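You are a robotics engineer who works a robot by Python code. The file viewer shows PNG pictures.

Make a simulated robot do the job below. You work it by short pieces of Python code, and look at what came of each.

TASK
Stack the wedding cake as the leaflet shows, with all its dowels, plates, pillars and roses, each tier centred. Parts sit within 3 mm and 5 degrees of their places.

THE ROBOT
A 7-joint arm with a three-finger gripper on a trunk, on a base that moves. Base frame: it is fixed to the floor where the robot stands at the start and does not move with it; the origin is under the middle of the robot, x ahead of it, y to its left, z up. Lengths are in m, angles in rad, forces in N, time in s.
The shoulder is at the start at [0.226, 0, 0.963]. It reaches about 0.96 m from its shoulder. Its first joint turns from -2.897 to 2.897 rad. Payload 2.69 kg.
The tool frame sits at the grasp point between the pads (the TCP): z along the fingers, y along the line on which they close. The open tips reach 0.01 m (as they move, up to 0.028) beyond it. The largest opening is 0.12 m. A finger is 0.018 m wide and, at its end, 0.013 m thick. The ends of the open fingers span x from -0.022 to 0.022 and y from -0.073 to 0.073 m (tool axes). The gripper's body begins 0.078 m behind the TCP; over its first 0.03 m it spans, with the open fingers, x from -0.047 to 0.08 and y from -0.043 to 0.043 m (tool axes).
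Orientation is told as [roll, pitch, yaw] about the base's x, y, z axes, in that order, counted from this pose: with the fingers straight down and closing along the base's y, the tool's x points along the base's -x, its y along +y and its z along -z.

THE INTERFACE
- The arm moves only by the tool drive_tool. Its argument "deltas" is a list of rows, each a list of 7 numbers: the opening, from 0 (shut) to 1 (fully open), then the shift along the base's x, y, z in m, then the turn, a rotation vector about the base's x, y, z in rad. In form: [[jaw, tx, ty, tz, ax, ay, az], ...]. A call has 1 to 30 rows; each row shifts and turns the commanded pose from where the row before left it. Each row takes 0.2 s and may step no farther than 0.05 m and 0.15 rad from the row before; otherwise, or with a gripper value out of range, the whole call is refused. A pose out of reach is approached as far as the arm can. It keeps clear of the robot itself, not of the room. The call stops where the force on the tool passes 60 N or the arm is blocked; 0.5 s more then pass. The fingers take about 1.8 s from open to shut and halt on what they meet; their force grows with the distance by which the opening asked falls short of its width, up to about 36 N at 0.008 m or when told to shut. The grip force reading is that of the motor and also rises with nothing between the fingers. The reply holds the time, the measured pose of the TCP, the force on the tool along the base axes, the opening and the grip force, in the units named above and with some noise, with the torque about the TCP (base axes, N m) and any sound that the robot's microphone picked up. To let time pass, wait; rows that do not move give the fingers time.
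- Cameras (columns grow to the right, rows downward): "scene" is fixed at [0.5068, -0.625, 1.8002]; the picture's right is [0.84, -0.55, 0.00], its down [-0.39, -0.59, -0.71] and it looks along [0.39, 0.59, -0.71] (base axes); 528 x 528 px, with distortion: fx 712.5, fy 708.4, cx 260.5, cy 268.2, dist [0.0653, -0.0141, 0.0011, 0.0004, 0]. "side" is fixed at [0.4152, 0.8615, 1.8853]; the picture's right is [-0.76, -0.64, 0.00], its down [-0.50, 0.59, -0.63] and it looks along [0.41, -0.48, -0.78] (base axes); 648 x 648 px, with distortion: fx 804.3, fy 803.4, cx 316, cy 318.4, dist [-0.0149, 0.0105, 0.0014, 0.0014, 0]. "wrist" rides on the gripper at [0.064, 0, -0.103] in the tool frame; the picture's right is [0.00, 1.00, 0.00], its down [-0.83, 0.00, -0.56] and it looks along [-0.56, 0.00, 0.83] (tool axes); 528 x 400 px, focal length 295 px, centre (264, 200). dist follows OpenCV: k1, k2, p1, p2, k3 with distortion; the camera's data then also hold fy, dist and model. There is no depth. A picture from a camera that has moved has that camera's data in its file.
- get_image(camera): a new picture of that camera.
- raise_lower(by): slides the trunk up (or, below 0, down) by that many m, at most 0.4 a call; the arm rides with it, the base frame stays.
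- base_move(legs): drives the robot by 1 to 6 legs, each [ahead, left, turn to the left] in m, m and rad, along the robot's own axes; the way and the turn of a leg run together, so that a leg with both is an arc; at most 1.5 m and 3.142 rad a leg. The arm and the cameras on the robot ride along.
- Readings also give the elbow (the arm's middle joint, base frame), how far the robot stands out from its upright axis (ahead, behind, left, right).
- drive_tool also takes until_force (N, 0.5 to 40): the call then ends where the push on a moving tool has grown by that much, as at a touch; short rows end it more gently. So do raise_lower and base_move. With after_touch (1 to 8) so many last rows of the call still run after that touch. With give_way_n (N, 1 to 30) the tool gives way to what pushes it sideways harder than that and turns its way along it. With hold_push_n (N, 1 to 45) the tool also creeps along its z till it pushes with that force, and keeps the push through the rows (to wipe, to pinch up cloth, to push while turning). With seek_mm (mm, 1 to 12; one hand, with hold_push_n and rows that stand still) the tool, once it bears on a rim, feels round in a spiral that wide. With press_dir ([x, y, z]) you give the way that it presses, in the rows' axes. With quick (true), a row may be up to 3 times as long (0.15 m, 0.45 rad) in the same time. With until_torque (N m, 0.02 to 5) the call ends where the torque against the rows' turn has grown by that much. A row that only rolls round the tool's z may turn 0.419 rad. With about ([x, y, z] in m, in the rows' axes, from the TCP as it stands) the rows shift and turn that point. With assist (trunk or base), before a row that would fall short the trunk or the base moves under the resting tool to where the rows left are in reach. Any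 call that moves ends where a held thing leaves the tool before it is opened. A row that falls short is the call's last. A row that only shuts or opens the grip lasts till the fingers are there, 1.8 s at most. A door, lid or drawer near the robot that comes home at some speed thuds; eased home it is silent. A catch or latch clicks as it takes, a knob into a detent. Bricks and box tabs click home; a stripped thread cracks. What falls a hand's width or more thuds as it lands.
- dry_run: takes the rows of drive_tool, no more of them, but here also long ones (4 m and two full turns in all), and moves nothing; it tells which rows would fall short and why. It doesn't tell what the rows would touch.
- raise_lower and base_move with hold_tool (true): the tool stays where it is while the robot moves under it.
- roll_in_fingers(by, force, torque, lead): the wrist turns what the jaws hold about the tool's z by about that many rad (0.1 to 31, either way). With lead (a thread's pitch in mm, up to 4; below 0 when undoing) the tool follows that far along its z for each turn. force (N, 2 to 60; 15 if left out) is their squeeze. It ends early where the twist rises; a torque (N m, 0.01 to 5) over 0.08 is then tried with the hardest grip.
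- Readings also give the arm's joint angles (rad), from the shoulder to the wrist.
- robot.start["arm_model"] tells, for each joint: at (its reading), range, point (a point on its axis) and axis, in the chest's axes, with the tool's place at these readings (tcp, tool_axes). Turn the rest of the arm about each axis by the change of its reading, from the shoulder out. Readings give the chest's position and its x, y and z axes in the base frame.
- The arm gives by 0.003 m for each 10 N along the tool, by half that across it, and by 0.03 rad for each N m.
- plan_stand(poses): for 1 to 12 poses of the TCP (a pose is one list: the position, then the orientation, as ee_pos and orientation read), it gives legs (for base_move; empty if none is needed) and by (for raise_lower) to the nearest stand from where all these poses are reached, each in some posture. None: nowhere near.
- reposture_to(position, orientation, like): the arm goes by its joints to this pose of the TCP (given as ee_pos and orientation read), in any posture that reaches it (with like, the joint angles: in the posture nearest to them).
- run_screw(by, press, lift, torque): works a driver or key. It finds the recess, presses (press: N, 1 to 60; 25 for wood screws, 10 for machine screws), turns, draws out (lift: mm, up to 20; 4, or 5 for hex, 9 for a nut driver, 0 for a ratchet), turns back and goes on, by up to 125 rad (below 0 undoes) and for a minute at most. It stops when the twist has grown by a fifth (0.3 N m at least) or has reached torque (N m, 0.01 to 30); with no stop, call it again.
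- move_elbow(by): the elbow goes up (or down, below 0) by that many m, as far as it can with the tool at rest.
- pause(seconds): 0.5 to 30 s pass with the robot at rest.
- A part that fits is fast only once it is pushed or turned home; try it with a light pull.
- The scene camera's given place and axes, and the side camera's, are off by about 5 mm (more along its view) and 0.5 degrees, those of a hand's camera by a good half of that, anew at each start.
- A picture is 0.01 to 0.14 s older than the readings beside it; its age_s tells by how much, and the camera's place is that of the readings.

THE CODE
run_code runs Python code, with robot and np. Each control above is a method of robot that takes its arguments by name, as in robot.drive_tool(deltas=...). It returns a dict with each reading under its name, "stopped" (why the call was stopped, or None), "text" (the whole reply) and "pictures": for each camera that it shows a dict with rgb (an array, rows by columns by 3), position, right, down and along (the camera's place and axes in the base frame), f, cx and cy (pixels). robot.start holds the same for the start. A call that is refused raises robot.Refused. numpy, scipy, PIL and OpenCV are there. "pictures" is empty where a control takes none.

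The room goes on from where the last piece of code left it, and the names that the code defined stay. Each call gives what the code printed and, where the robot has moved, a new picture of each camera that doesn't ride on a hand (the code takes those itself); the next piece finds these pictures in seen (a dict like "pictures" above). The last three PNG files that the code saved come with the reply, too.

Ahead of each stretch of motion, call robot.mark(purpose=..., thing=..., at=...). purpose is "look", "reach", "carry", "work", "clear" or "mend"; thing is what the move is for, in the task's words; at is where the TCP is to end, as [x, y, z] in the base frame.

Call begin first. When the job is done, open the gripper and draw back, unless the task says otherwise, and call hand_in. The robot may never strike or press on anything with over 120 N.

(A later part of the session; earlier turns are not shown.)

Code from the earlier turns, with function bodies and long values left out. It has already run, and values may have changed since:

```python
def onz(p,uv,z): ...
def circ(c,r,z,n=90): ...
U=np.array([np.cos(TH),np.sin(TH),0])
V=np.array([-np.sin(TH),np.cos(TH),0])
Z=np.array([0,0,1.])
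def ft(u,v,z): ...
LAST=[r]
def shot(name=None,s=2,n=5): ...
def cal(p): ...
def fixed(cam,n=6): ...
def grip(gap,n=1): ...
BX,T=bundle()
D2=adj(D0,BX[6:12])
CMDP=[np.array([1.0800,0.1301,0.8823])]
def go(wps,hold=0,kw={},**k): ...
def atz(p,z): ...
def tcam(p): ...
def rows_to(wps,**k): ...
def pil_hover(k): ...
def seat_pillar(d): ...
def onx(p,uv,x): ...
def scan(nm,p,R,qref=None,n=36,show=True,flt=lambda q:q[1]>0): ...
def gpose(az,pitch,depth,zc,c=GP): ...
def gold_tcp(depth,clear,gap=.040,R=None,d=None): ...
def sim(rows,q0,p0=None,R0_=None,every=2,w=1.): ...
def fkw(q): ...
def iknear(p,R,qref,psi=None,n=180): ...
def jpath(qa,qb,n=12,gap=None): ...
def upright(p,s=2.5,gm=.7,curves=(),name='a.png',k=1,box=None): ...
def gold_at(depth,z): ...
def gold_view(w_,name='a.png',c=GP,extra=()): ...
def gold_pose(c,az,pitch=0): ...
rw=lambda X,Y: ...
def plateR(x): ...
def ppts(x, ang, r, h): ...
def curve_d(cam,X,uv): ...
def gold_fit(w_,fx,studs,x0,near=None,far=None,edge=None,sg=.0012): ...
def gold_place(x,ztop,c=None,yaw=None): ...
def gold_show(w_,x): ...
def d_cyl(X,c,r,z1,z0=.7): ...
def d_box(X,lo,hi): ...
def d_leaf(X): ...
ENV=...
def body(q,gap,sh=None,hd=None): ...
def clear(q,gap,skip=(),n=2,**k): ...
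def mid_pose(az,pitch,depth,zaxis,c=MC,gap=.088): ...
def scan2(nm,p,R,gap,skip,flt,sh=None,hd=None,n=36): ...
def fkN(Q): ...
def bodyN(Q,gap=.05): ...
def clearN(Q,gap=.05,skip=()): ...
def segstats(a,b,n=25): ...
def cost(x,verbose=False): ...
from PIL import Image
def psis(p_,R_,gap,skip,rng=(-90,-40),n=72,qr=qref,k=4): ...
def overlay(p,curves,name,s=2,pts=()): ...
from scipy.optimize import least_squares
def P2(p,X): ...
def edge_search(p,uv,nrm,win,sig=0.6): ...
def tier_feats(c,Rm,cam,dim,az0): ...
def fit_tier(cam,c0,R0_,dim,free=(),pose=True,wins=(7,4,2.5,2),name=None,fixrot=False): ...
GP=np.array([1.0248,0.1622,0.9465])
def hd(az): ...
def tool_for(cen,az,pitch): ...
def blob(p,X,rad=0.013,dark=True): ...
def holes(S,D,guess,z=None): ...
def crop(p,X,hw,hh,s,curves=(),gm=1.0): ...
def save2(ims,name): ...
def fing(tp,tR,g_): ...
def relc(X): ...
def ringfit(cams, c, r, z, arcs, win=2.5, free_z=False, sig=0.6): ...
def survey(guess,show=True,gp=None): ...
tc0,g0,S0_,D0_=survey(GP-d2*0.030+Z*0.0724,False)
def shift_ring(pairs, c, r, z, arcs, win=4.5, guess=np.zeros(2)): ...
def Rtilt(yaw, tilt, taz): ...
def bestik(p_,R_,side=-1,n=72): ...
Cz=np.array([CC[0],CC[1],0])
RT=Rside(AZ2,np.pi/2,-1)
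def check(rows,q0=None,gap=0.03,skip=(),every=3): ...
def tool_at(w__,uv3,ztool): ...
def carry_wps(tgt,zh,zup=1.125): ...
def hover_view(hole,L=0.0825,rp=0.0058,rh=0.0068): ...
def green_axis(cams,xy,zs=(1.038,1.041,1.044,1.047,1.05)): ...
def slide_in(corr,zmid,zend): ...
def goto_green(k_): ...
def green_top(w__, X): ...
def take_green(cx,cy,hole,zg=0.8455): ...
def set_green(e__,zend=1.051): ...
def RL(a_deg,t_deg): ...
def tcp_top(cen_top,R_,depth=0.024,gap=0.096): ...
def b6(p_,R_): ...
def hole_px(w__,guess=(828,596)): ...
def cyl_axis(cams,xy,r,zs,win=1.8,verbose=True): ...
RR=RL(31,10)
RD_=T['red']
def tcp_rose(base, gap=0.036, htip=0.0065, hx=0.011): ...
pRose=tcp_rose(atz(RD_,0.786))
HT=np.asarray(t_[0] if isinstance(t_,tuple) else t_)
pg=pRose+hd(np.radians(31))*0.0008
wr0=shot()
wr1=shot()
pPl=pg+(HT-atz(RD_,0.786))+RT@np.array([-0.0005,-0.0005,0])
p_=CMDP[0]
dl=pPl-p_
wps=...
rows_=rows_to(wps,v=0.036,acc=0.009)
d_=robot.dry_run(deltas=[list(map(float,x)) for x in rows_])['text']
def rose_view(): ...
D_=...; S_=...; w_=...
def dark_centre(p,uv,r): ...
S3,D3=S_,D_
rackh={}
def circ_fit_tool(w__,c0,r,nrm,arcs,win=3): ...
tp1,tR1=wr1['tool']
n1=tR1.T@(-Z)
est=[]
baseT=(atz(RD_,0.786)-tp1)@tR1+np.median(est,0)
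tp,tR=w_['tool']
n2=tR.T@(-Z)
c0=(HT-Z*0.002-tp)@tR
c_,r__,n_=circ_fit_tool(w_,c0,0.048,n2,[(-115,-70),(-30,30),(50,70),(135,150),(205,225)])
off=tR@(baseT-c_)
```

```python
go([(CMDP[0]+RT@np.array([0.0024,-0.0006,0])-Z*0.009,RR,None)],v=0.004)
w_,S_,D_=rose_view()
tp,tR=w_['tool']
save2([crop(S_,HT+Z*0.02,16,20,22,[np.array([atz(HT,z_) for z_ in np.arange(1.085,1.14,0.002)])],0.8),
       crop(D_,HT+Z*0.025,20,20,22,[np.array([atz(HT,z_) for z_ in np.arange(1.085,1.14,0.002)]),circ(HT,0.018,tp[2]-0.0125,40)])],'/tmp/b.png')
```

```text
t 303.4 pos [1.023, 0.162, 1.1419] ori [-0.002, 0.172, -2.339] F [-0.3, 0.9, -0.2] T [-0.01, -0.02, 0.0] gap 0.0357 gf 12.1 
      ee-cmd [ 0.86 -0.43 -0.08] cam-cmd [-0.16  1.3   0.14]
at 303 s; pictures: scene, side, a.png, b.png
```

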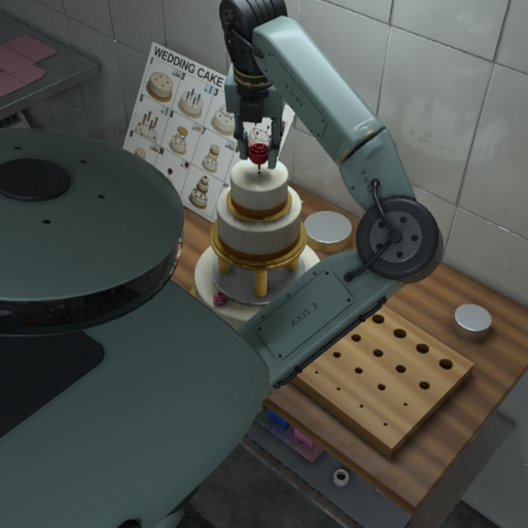

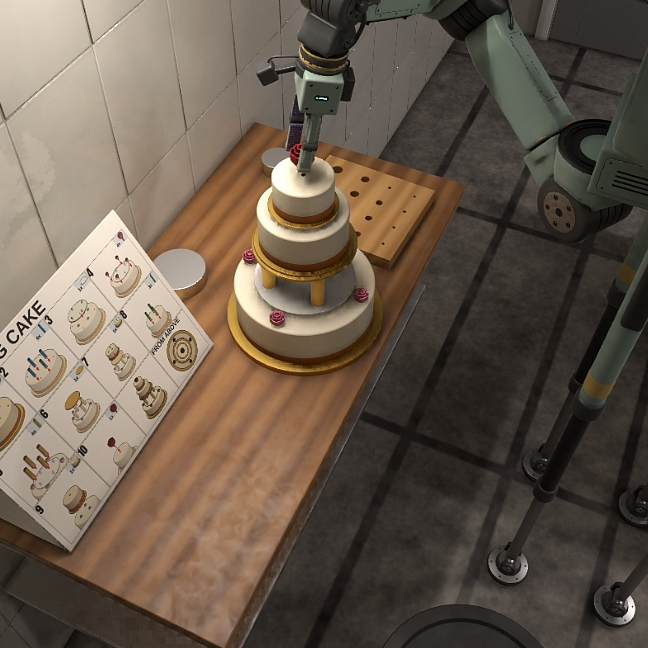

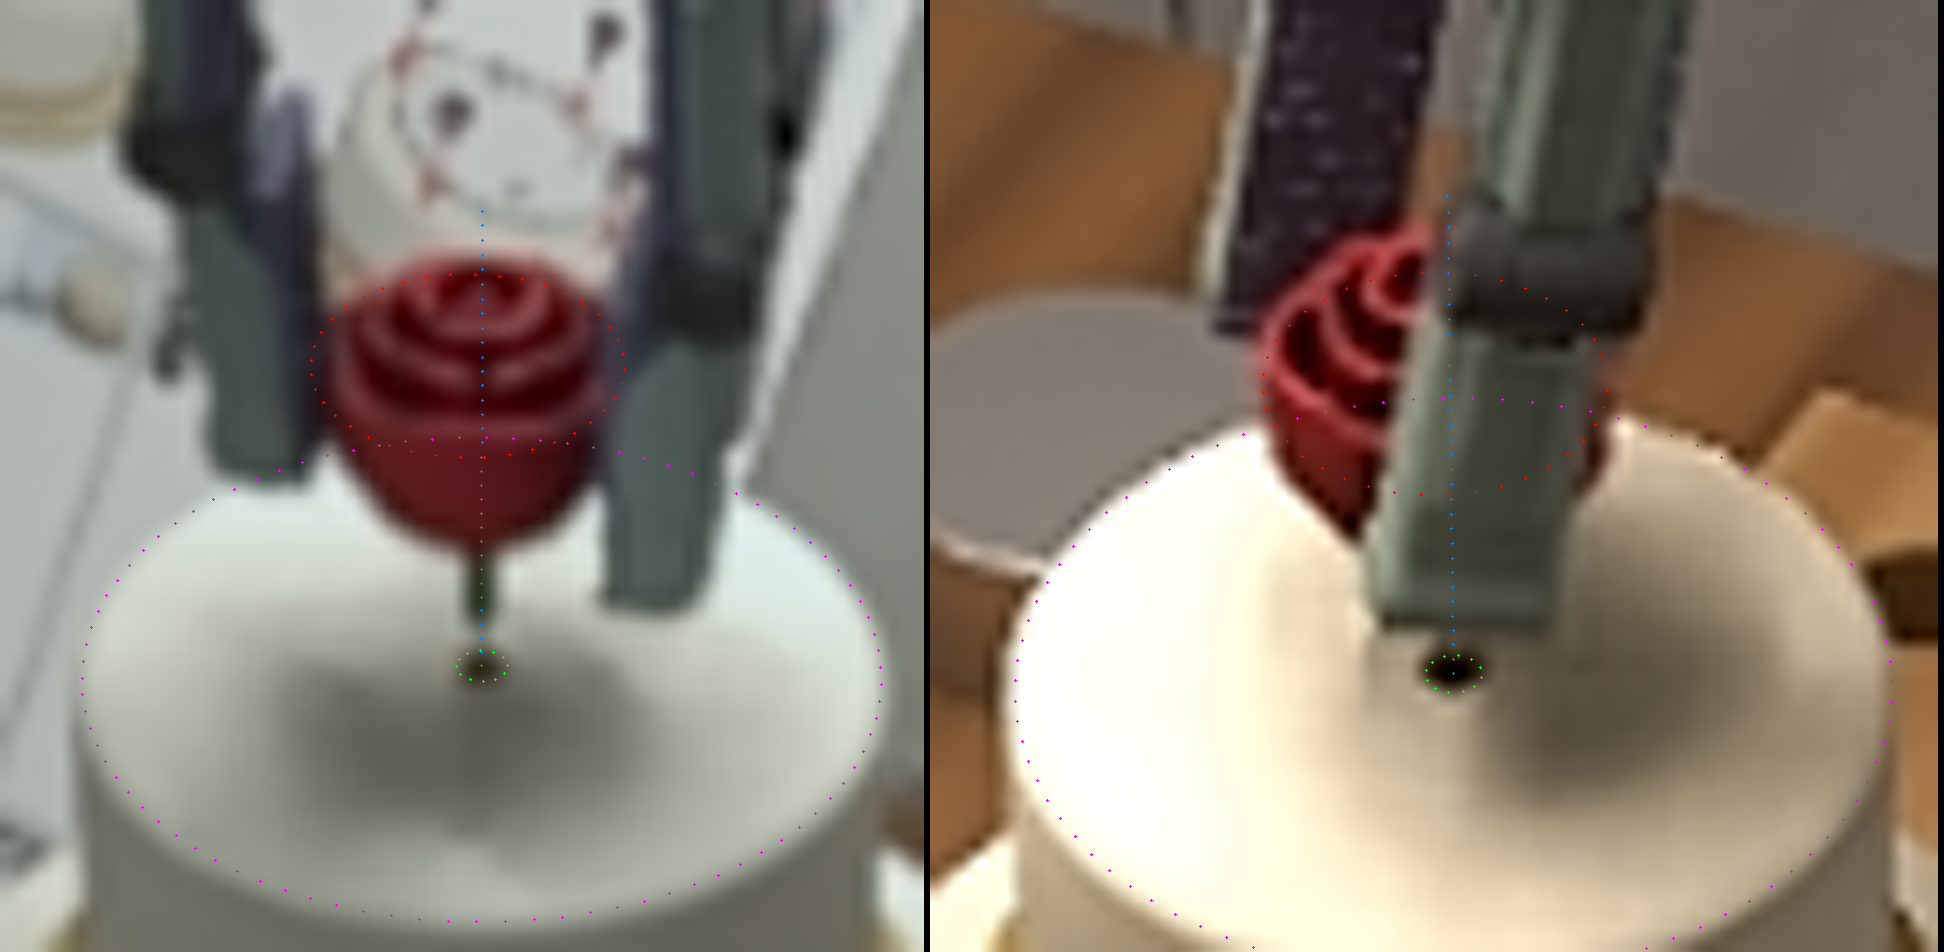

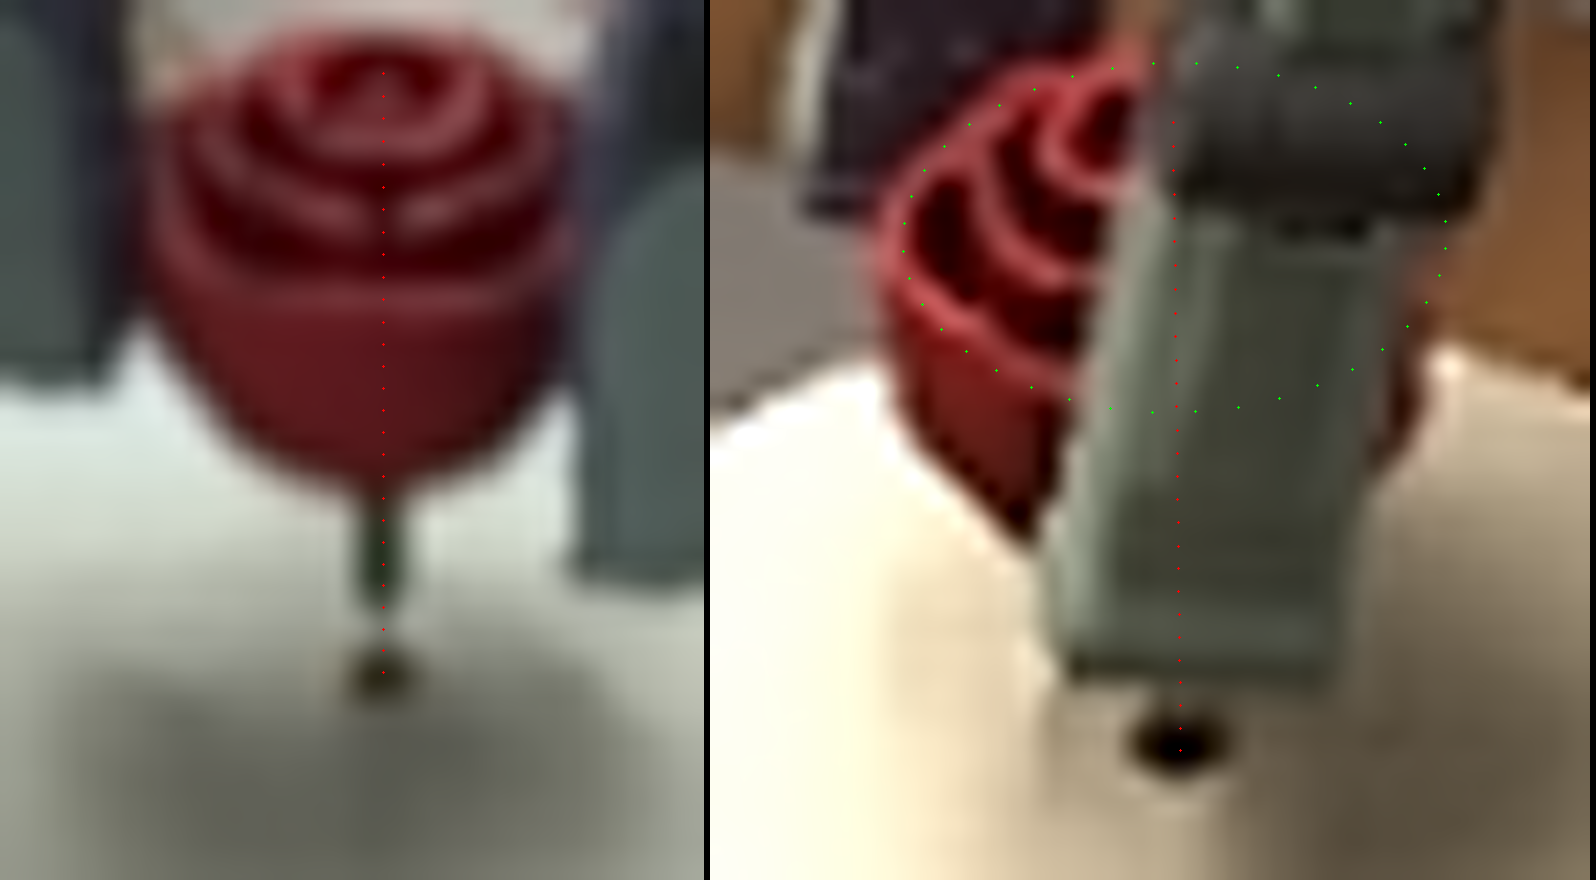

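```python
p_=CMDP[0]+RT@np.array([-0.0006,0.0003,0])
go([(atz(p_,1.139),RR,None),(atz(p_,1.1203),RR,None)],kw=dict(until_force=3.5),v=0.002,blend=0.001,acc=0.001,hold=0)
print(LAST[0]['stopped'])
w_,S_,D_=rose_view()
```

```text
t 306.2 pos [1.0216, 0.1621, 1.1187] ori [-0.002, 0.172, -2.339] F [0.0, 0.0, -0.6] T [-0.02, 0.0, 0.0] gap 0.0357 gf 11.7 
      ee-cmd [-0.4   0.42 -1.6 ] cam-cmd [ 0.63  1.05 -0.72]
None
at 306 s; pictures: scene, side, a.png, b.png
```

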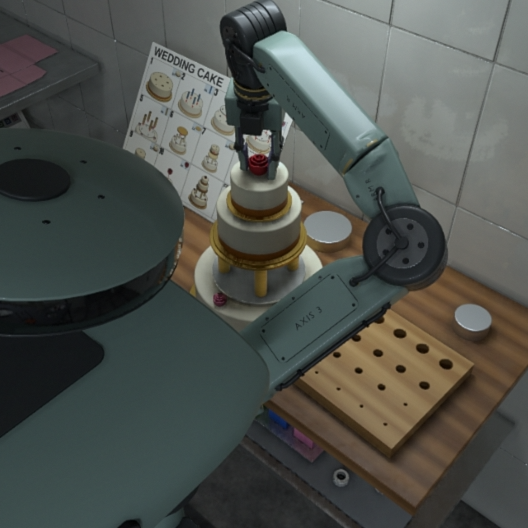

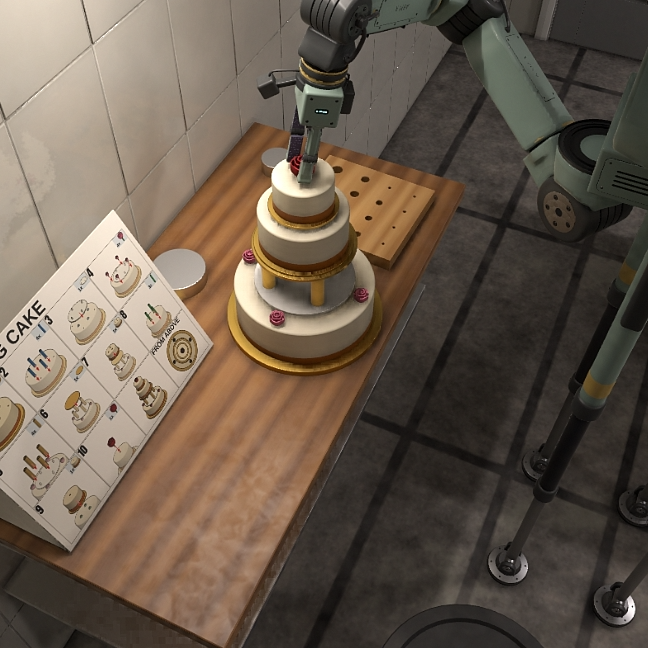

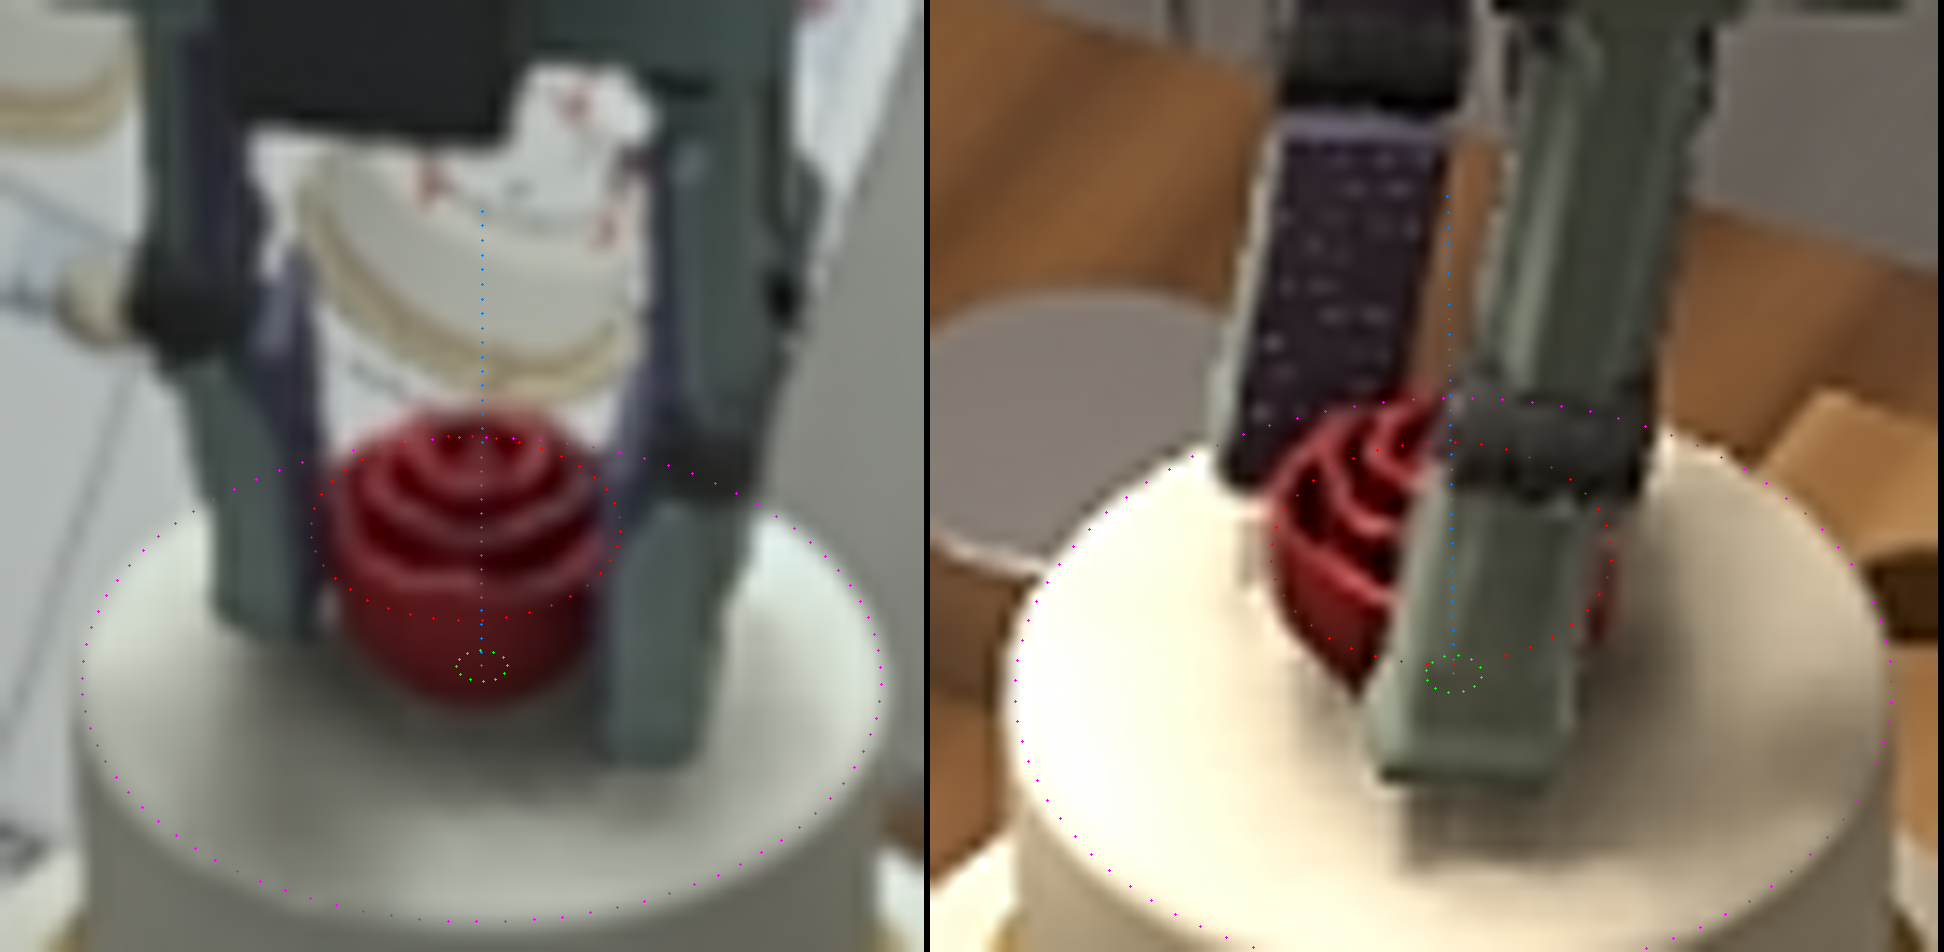

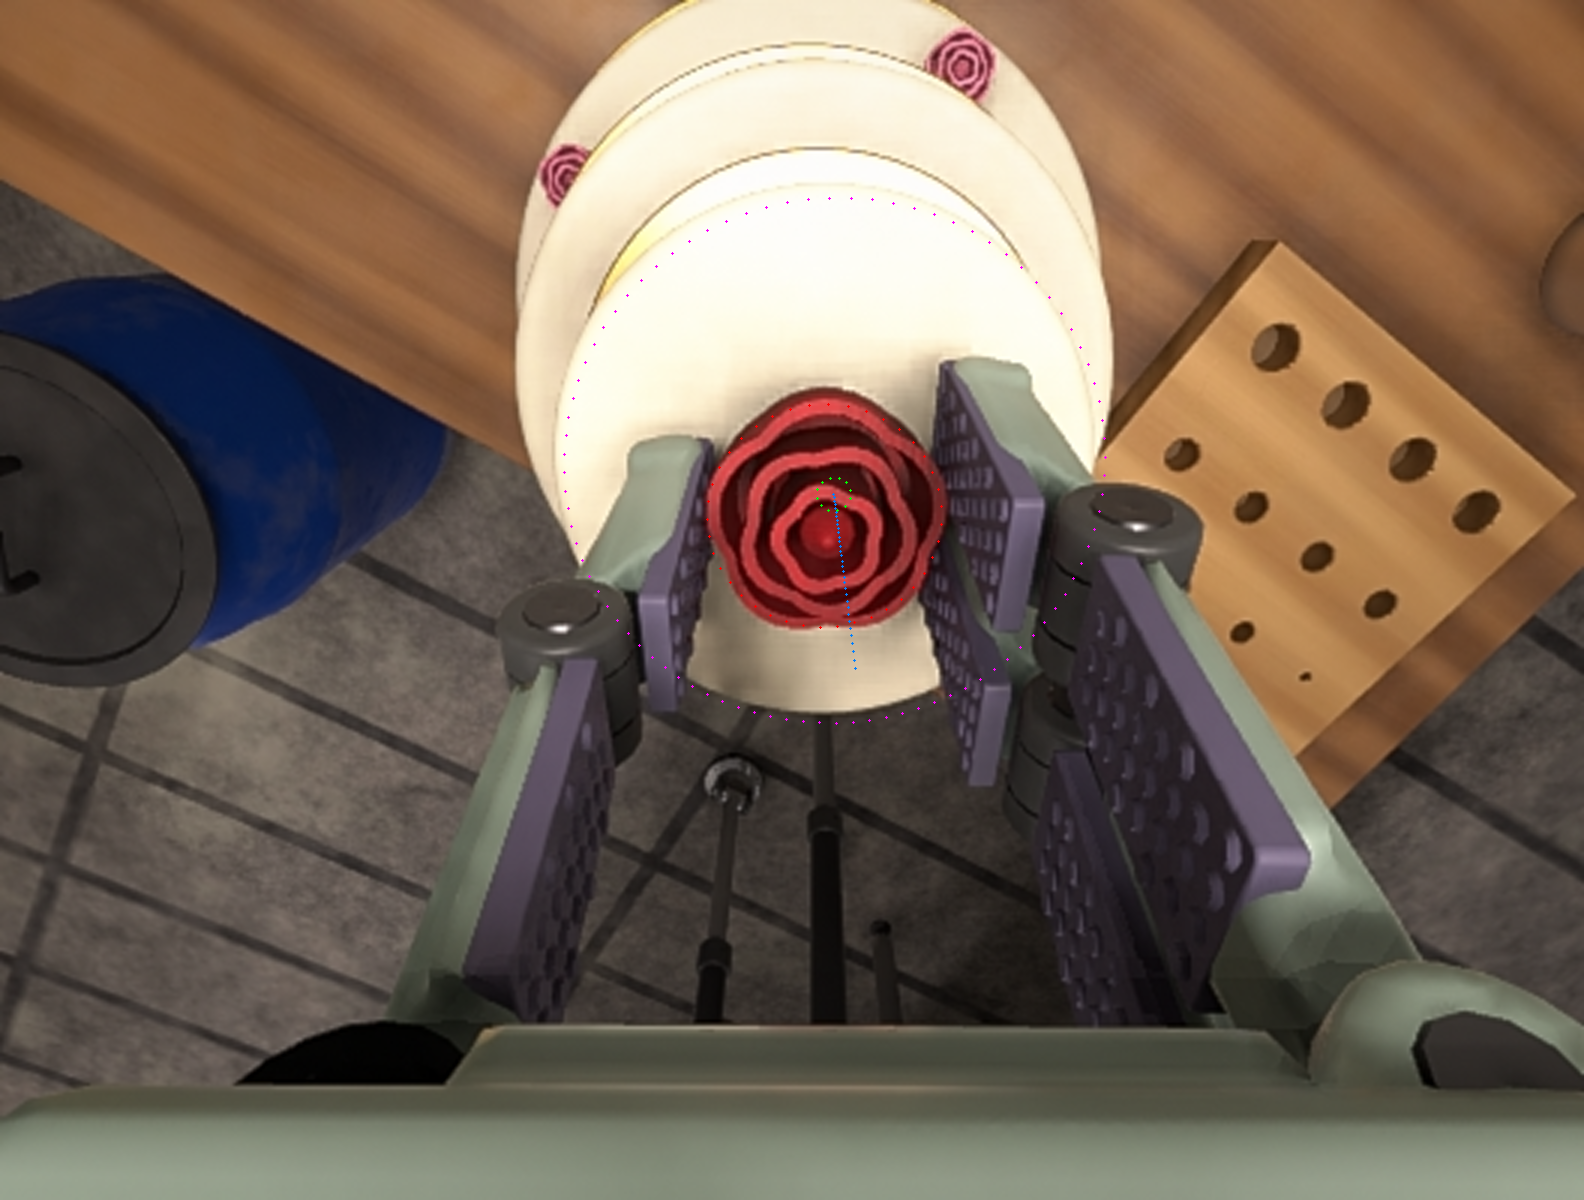

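```python
pRest=ft(-0.04,-0.28,1.12); pRest=np.asarray(pRest).ravel()
robot.mark(purpose='clear',thing='red rose',at=[float(x) for x in pRest])
grip(0.062)
wrel=shot('/tmp/b.png',s=2)
p_=CMDP[0]
wps=[(atz(p_,1.156)-hd(np.radians(31))*0.006,RR,None),(atz(p_+(pRest-p_)*0.4,1.156),RR,0.07),(pRest,RR,0.11)]
rows_=rows_to(wps,v=0.035,blend=0.01)
ENV['red']=lambda X:d_cyl(X,(0,-0.0016),0.019,1.115)
qn=check(rows_,every=1)
d_=robot.dry_run(deltas=[list(map(float,x)) for x in rows_])['text']; print(d_)
```

```text
t 307.2 pos [1.0217, 0.1621, 1.1186] ori [-0.002, 0.172, -2.34] F [0.0, 0.3, -0.3] T [0.0, 0.02, -0.02] gap 0.0619 gf 0.0 
   > mean force: [0.05, -0.17, 0.14]
      ee-cmd [-0.31 -0.04 -0.89] cam-cmd [0.71 0.6  0.09]
0 [-0.004 -0.002  1.126] [ 0.54  2.03 -1.03  1.73 -1.12  1.85  0.85] m0.13 -87 [(0.013, 'toptier', 'finger'), (0.015, 'red', 'finger')]
1 [-0.006 -0.003  1.145] [ 0.54  2.06 -1.    1.69 -1.1   1.88  0.84] m0.10 -87 [(0.015, 'red', 'finger'), (0.031, 'toptier', 'finger')]
2 [-0.009 -0.024  1.156] [ 0.6   2.08 -0.97  1.7  -1.07  1.89  0.81] m0.09 -87 [(0.017, 'red', 'finger'), (0.044, 'toptier', 'finger')]
3 [-0.013 -0.058  1.156] [ 0.68  2.04 -0.92  1.74 -1.06  1.92  0.78] m0.09 -90 [(0.019, 'red', 'finger'), (0.045, 'toptier', 'finger')]
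4 [-0.016 -0.092  1.156] [ 0.79  2.04 -0.9   1.78 -1.03  1.91  0.72] m0.10 -90 [(0.037, 'red', 'finger'), (0.049, 'toptier', 'finger')]
5 [-0.019 -0.126  1.153] [ 0.91  2.03 -0.88  1.82 -1.    1.9   0.65] m0.11 -90 [(0.058, 'toptier', 'finger'), (0.065, 'red', 'finger')]
6 [-0.024 -0.159  1.146] [ 1.02  2.02 -0.87  1.86 -0.98  1.88  0.58] m0.13 -90 [(0.077, 'toptier', 'finger'), (0.094, 'red', 'finger')]
7 [-0.028 -0.192  1.139] [ 1.13  2.01 -0.87  1.89 -0.96  1.86  0.5 ] m0.15 -90 [(0.102, 'toptier', 'finger'), (0.114, 'upper', 'finger')]
8 [-0.033 -0.225  1.132] [ 1.24  2.   -0.87  1.91 -0.95  1.84  0.41] m0.17 -90 [(0.127, 'upper', 'finger'), (0.13, 'toptier', 'finger')]
9 [-0.037 -0.255  1.125] [ 1.33  1.99 -0.88  1.92 -0.94  1.82  0.33] m0.18 -90 [(0.145, 'upper', 'finger'), (0.156, 'toptier', 'finger')]
10 [-0.039 -0.273  1.121] [ 1.39  1.98 -0.89  1.93 -0.94  1.82  0.27] m0.18 -90 [(0.157, 'upper', 'finger'), (0.172, 'toptier', 'finger')]
11 [-0.04 -0.28  1.12] [ 1.41  1.98 -0.89  1.93 -0.94  1.81  0.25] m0.18 -90 [(0.162, 'upper', 'finger'), (0.178, 'toptier', 'finger')]
every row is in reach
at 307 s; pictures: scene, side, b.png
```

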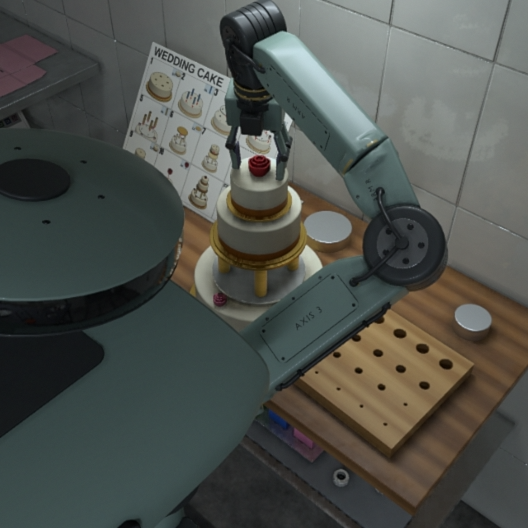

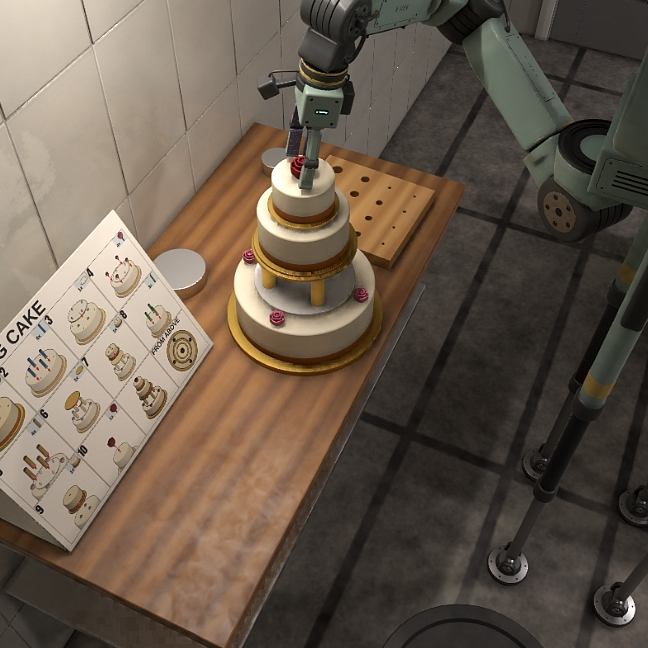

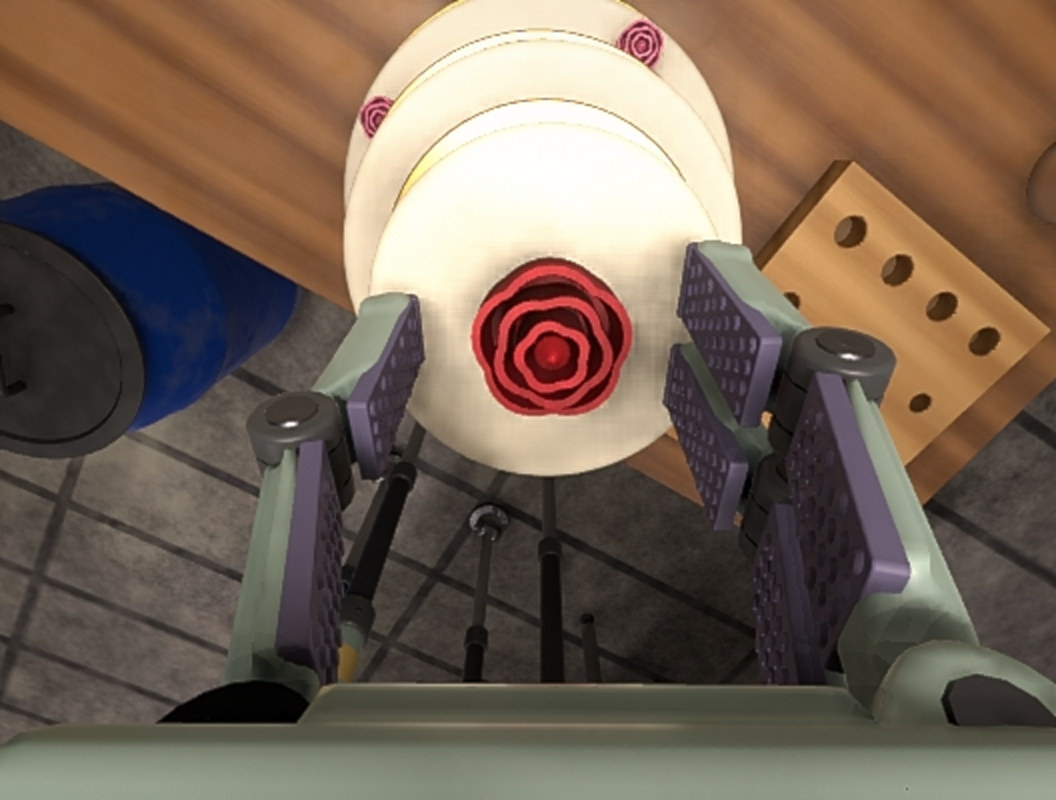

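```python
go(wps,v=0.035,blend=0.01)
S_=fixed('scene',n=10); D_=fixed('side',n=10)
Image.fromarray(crop(S_,Cz+Z*0.93,90,125,7,(),0.75)).save('/tmp/a.png')
Image.fromarray(crop(D_,Cz+Z*0.93,95,130,7,(),0.9)).save('/tmp/b.png')
w_=shot('/tmp/c.png',s=2)
```

```text
t 310.0 pos [1.0583, -0.1178, 1.1215] ori [-0.002, 0.174, -2.335] F [-0.5, -0.1, -0.2] T [-0.01, 0.02, -0.01] gap 0.1097 gf 0.1 
      ee-cmd [ 0.   -1.02  1.5 ] cam-cmd [-1.    0.61  1.55]
at 310 s; pictures: scene, side, a.png, b.png, c.png
```

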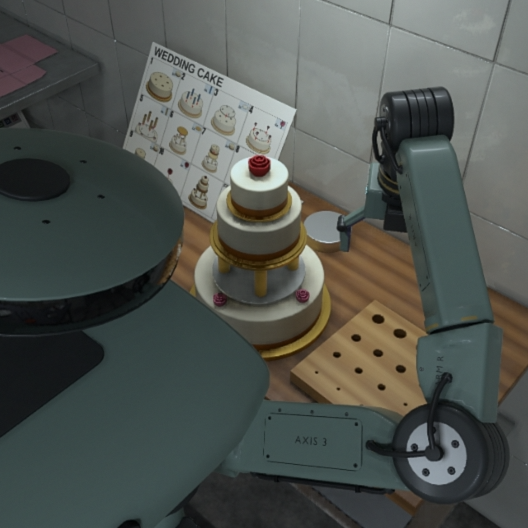

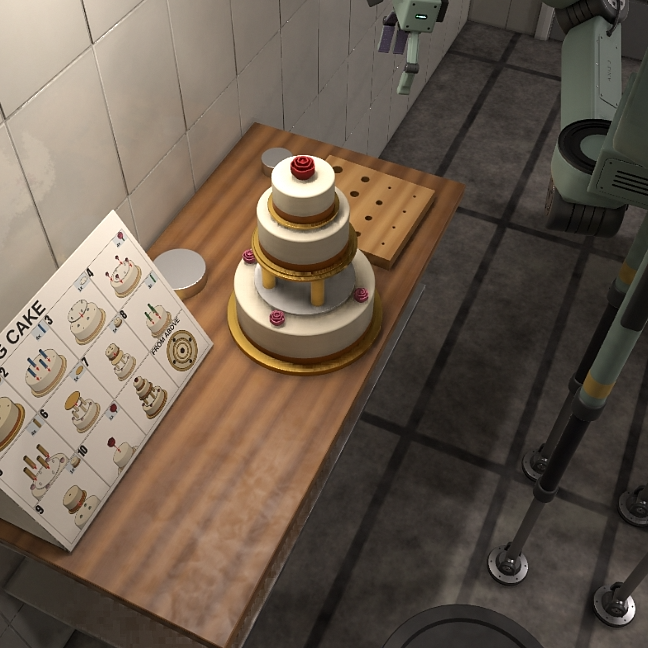

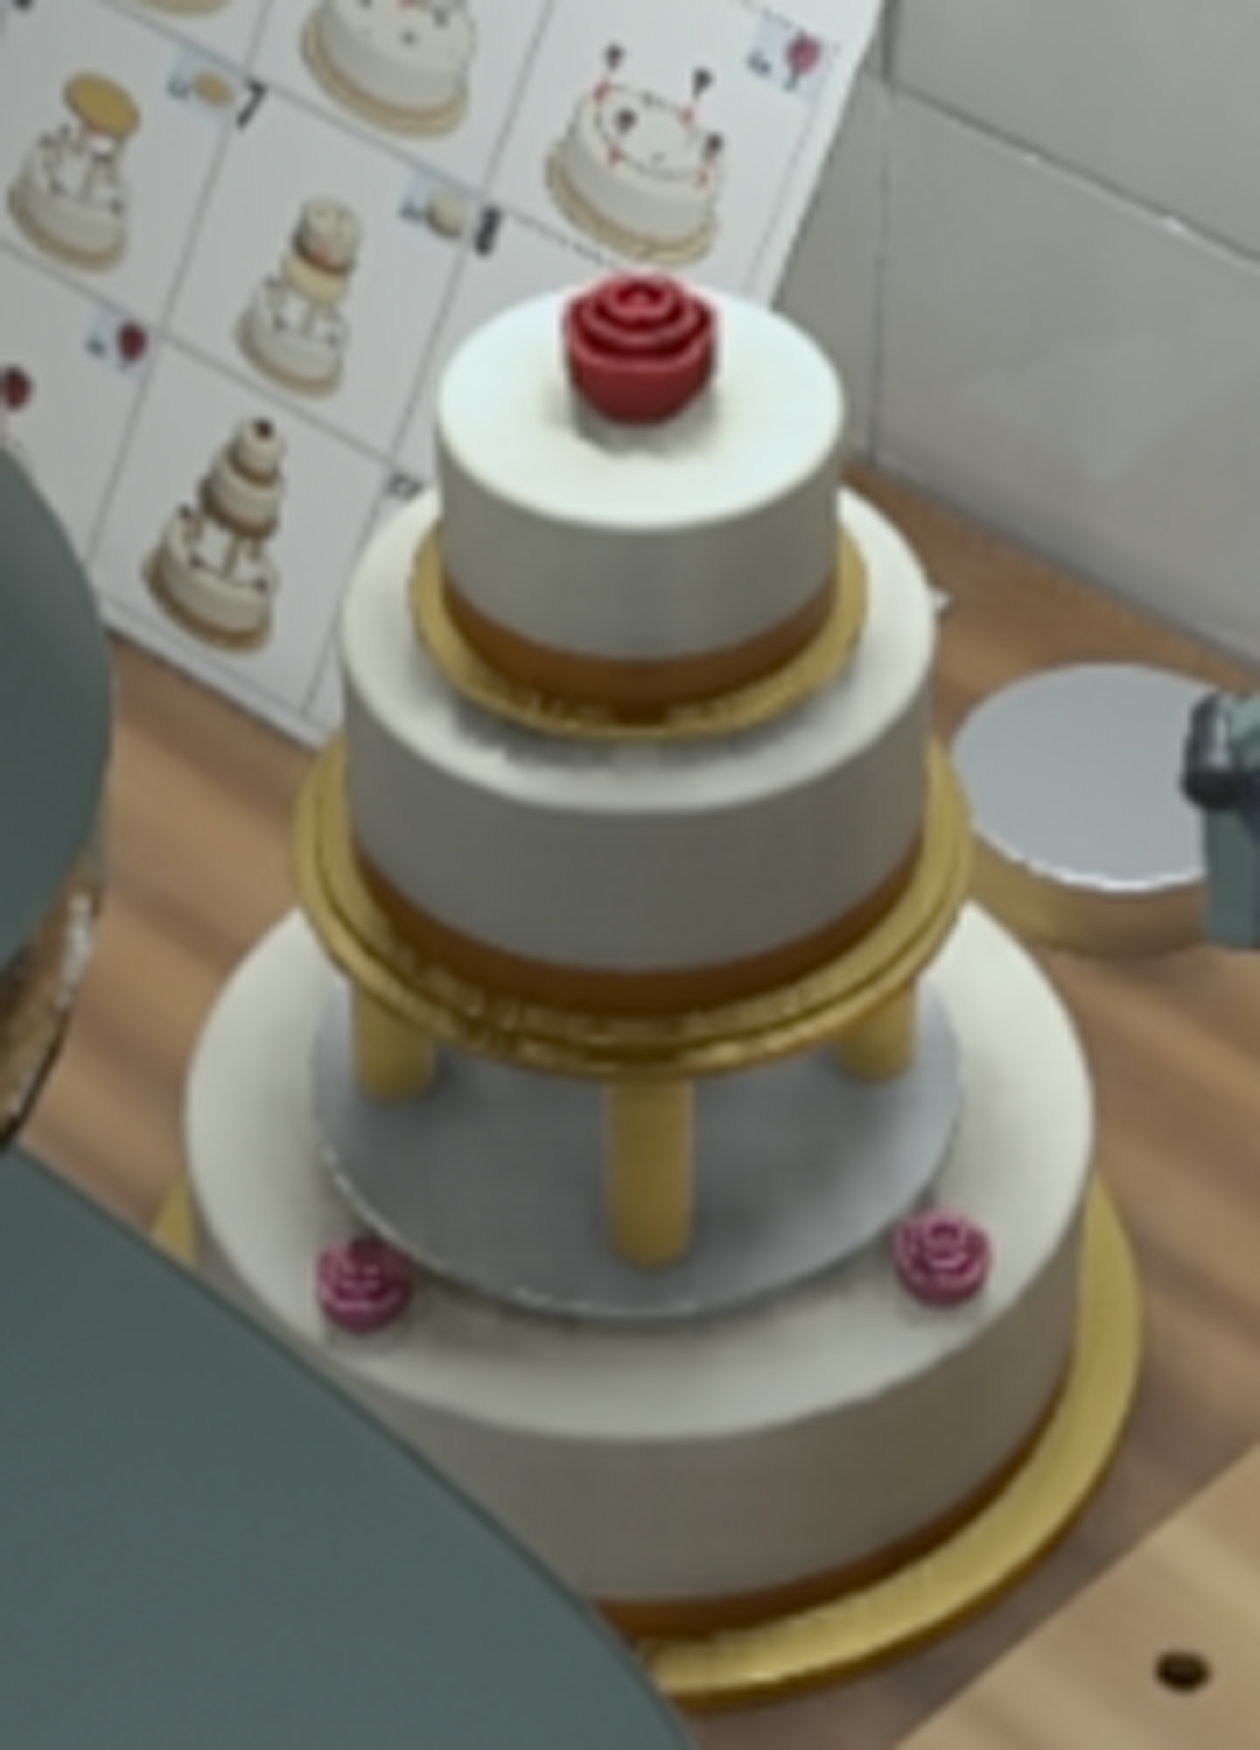

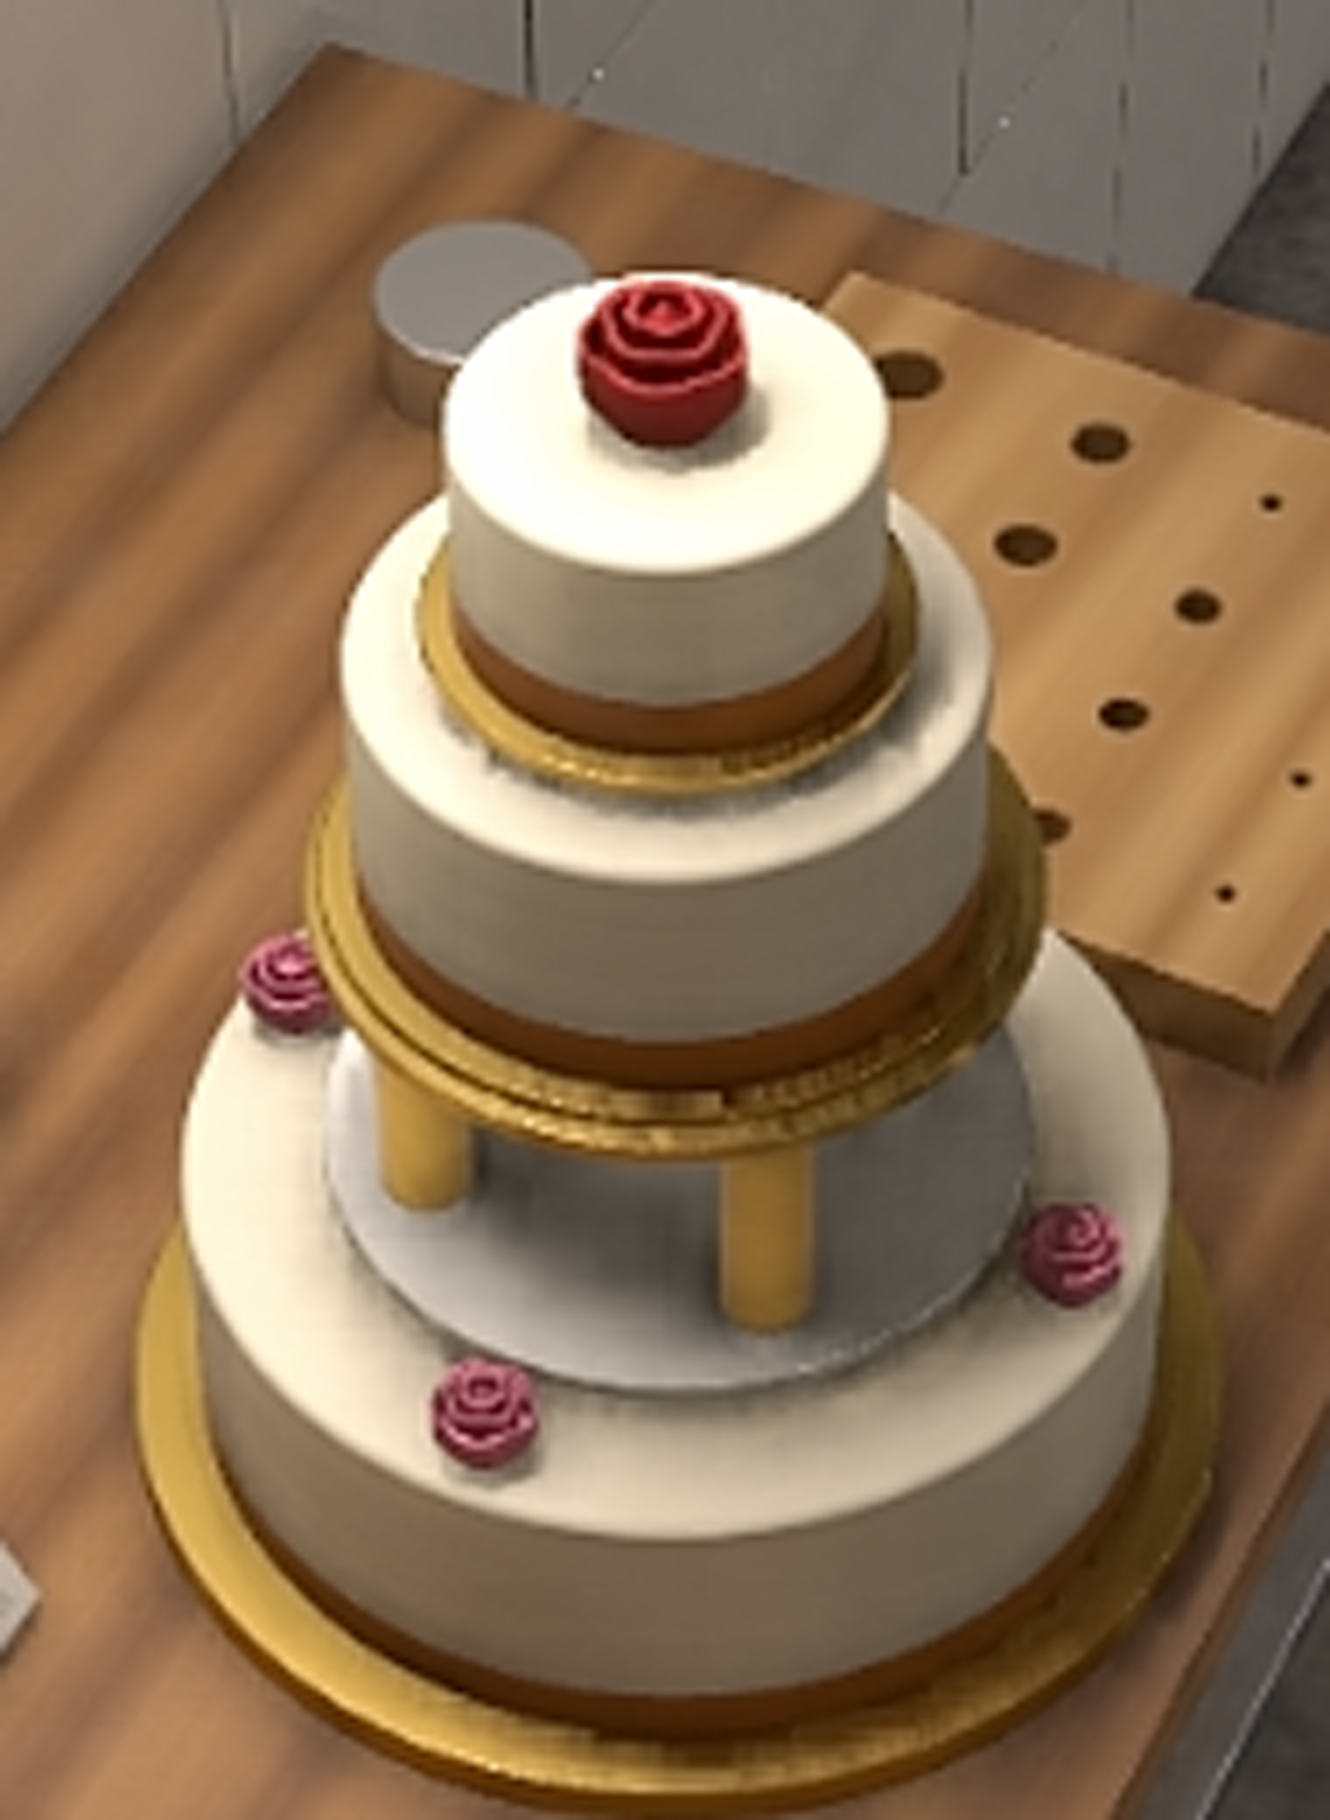

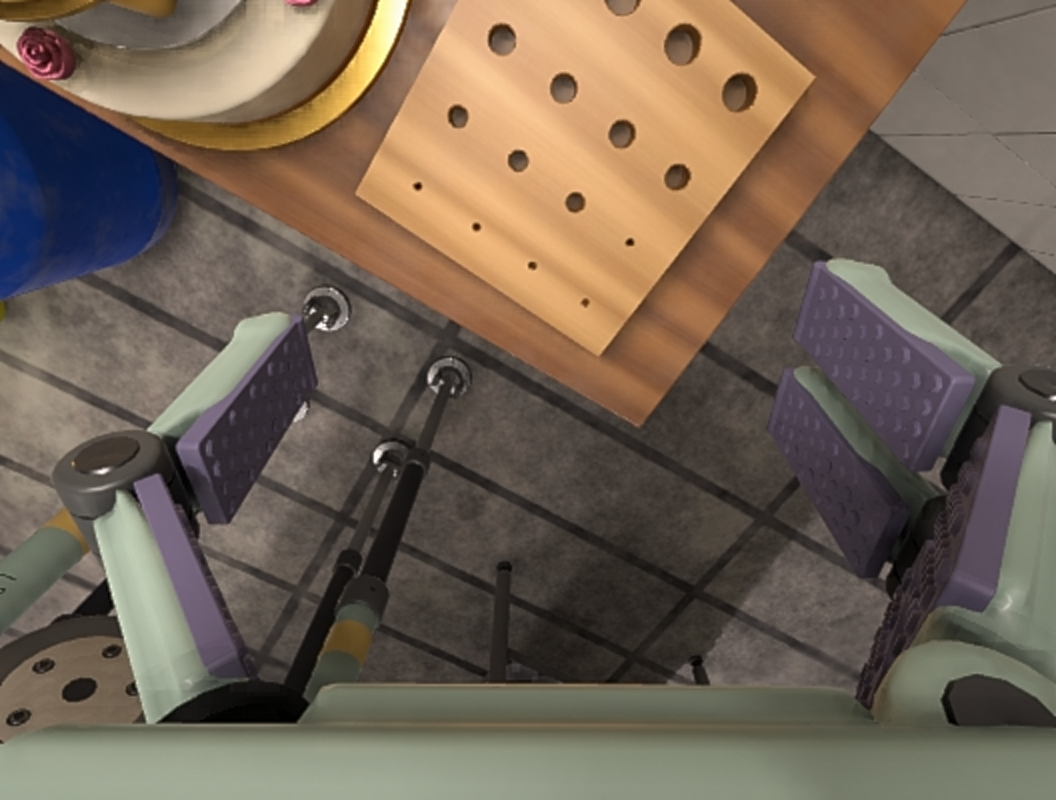

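```python
parts={'bottom':(0.1215,0.849,(186,1094),(182,1171)),'white plate':(0.087,0.857,(311,962),(325,1032)),'gold plate':(0.0866,0.946,(293,975),(305,1046)),
       'middle':(0.0725,1.017,(342,937),(340,995)),'top':(0.0478,1.083,(435,845),(443,890)),'red rose':(0.018,1.105,(562,718),(577,750))}
def cpx(p,X,hw,hh,s,C_):
    uv=P2(p,X)[0]; x0=int(uv[0])-hw; u_=(P2(p,C_)[:,0]-x0+.5)*s-.5; return (u_.min()+u_.max())/2
for k_,(r__,z_,es,ed) in parts.items():
    A=[];B=[]
    for p,hw,hh,e__ in ((S_,90,125,es),(D_,95,130,ed)):
        f_=lambda d:cpx(p,Cz+Z*0.93,hw,hh,7,circ(Cz+d,r__,z_,360))
        m0=f_(np.zeros(3)); A.append([f_(U*1e-3)-m0,f_(V*1e-3)-m0]); B.append(np.mean(e__)-m0)
    print('%-12s offset u,v mm'%k_,np.linalg.solve(np.array(A),np.array(B)).round(1))
print('gold plate since before the push',shift_ring([(S0_,S_),(D0_,D_)],GP,0.0866,0.9465,[[(95,165)],[(35,65),(170,205)]],guess=np.array([1.,0])))
cv_=[circ(Cz,v_[0],v_[1],120) for v_ in parts.values()]+[np.array([atz(Cz,1.0849+0.029)])]
save2([crop(S_,Cz+Z*0.95,78,110,6,cv_,0.75),crop(D_,Cz+Z*0.95,82,110,6,cv_,0.9)],'/tmp/a.png')
```

```text
bottom       offset u,v mm [ 0.3 -0.6]
white plate  offset u,v mm [-0.6 -0.1]
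gold plate   offset u,v mm [-0.9  0.5]
middle       offset u,v mm [0.7 0. ]
top          offset u,v mm [ 0.4 -0.3]
red rose     offset u,v mm [0.7 0. ]
gold plate since before the push (array([ 1.56, -0.24]), 36, np.float64(0.22))
at 310 s; pictures: a.png
```

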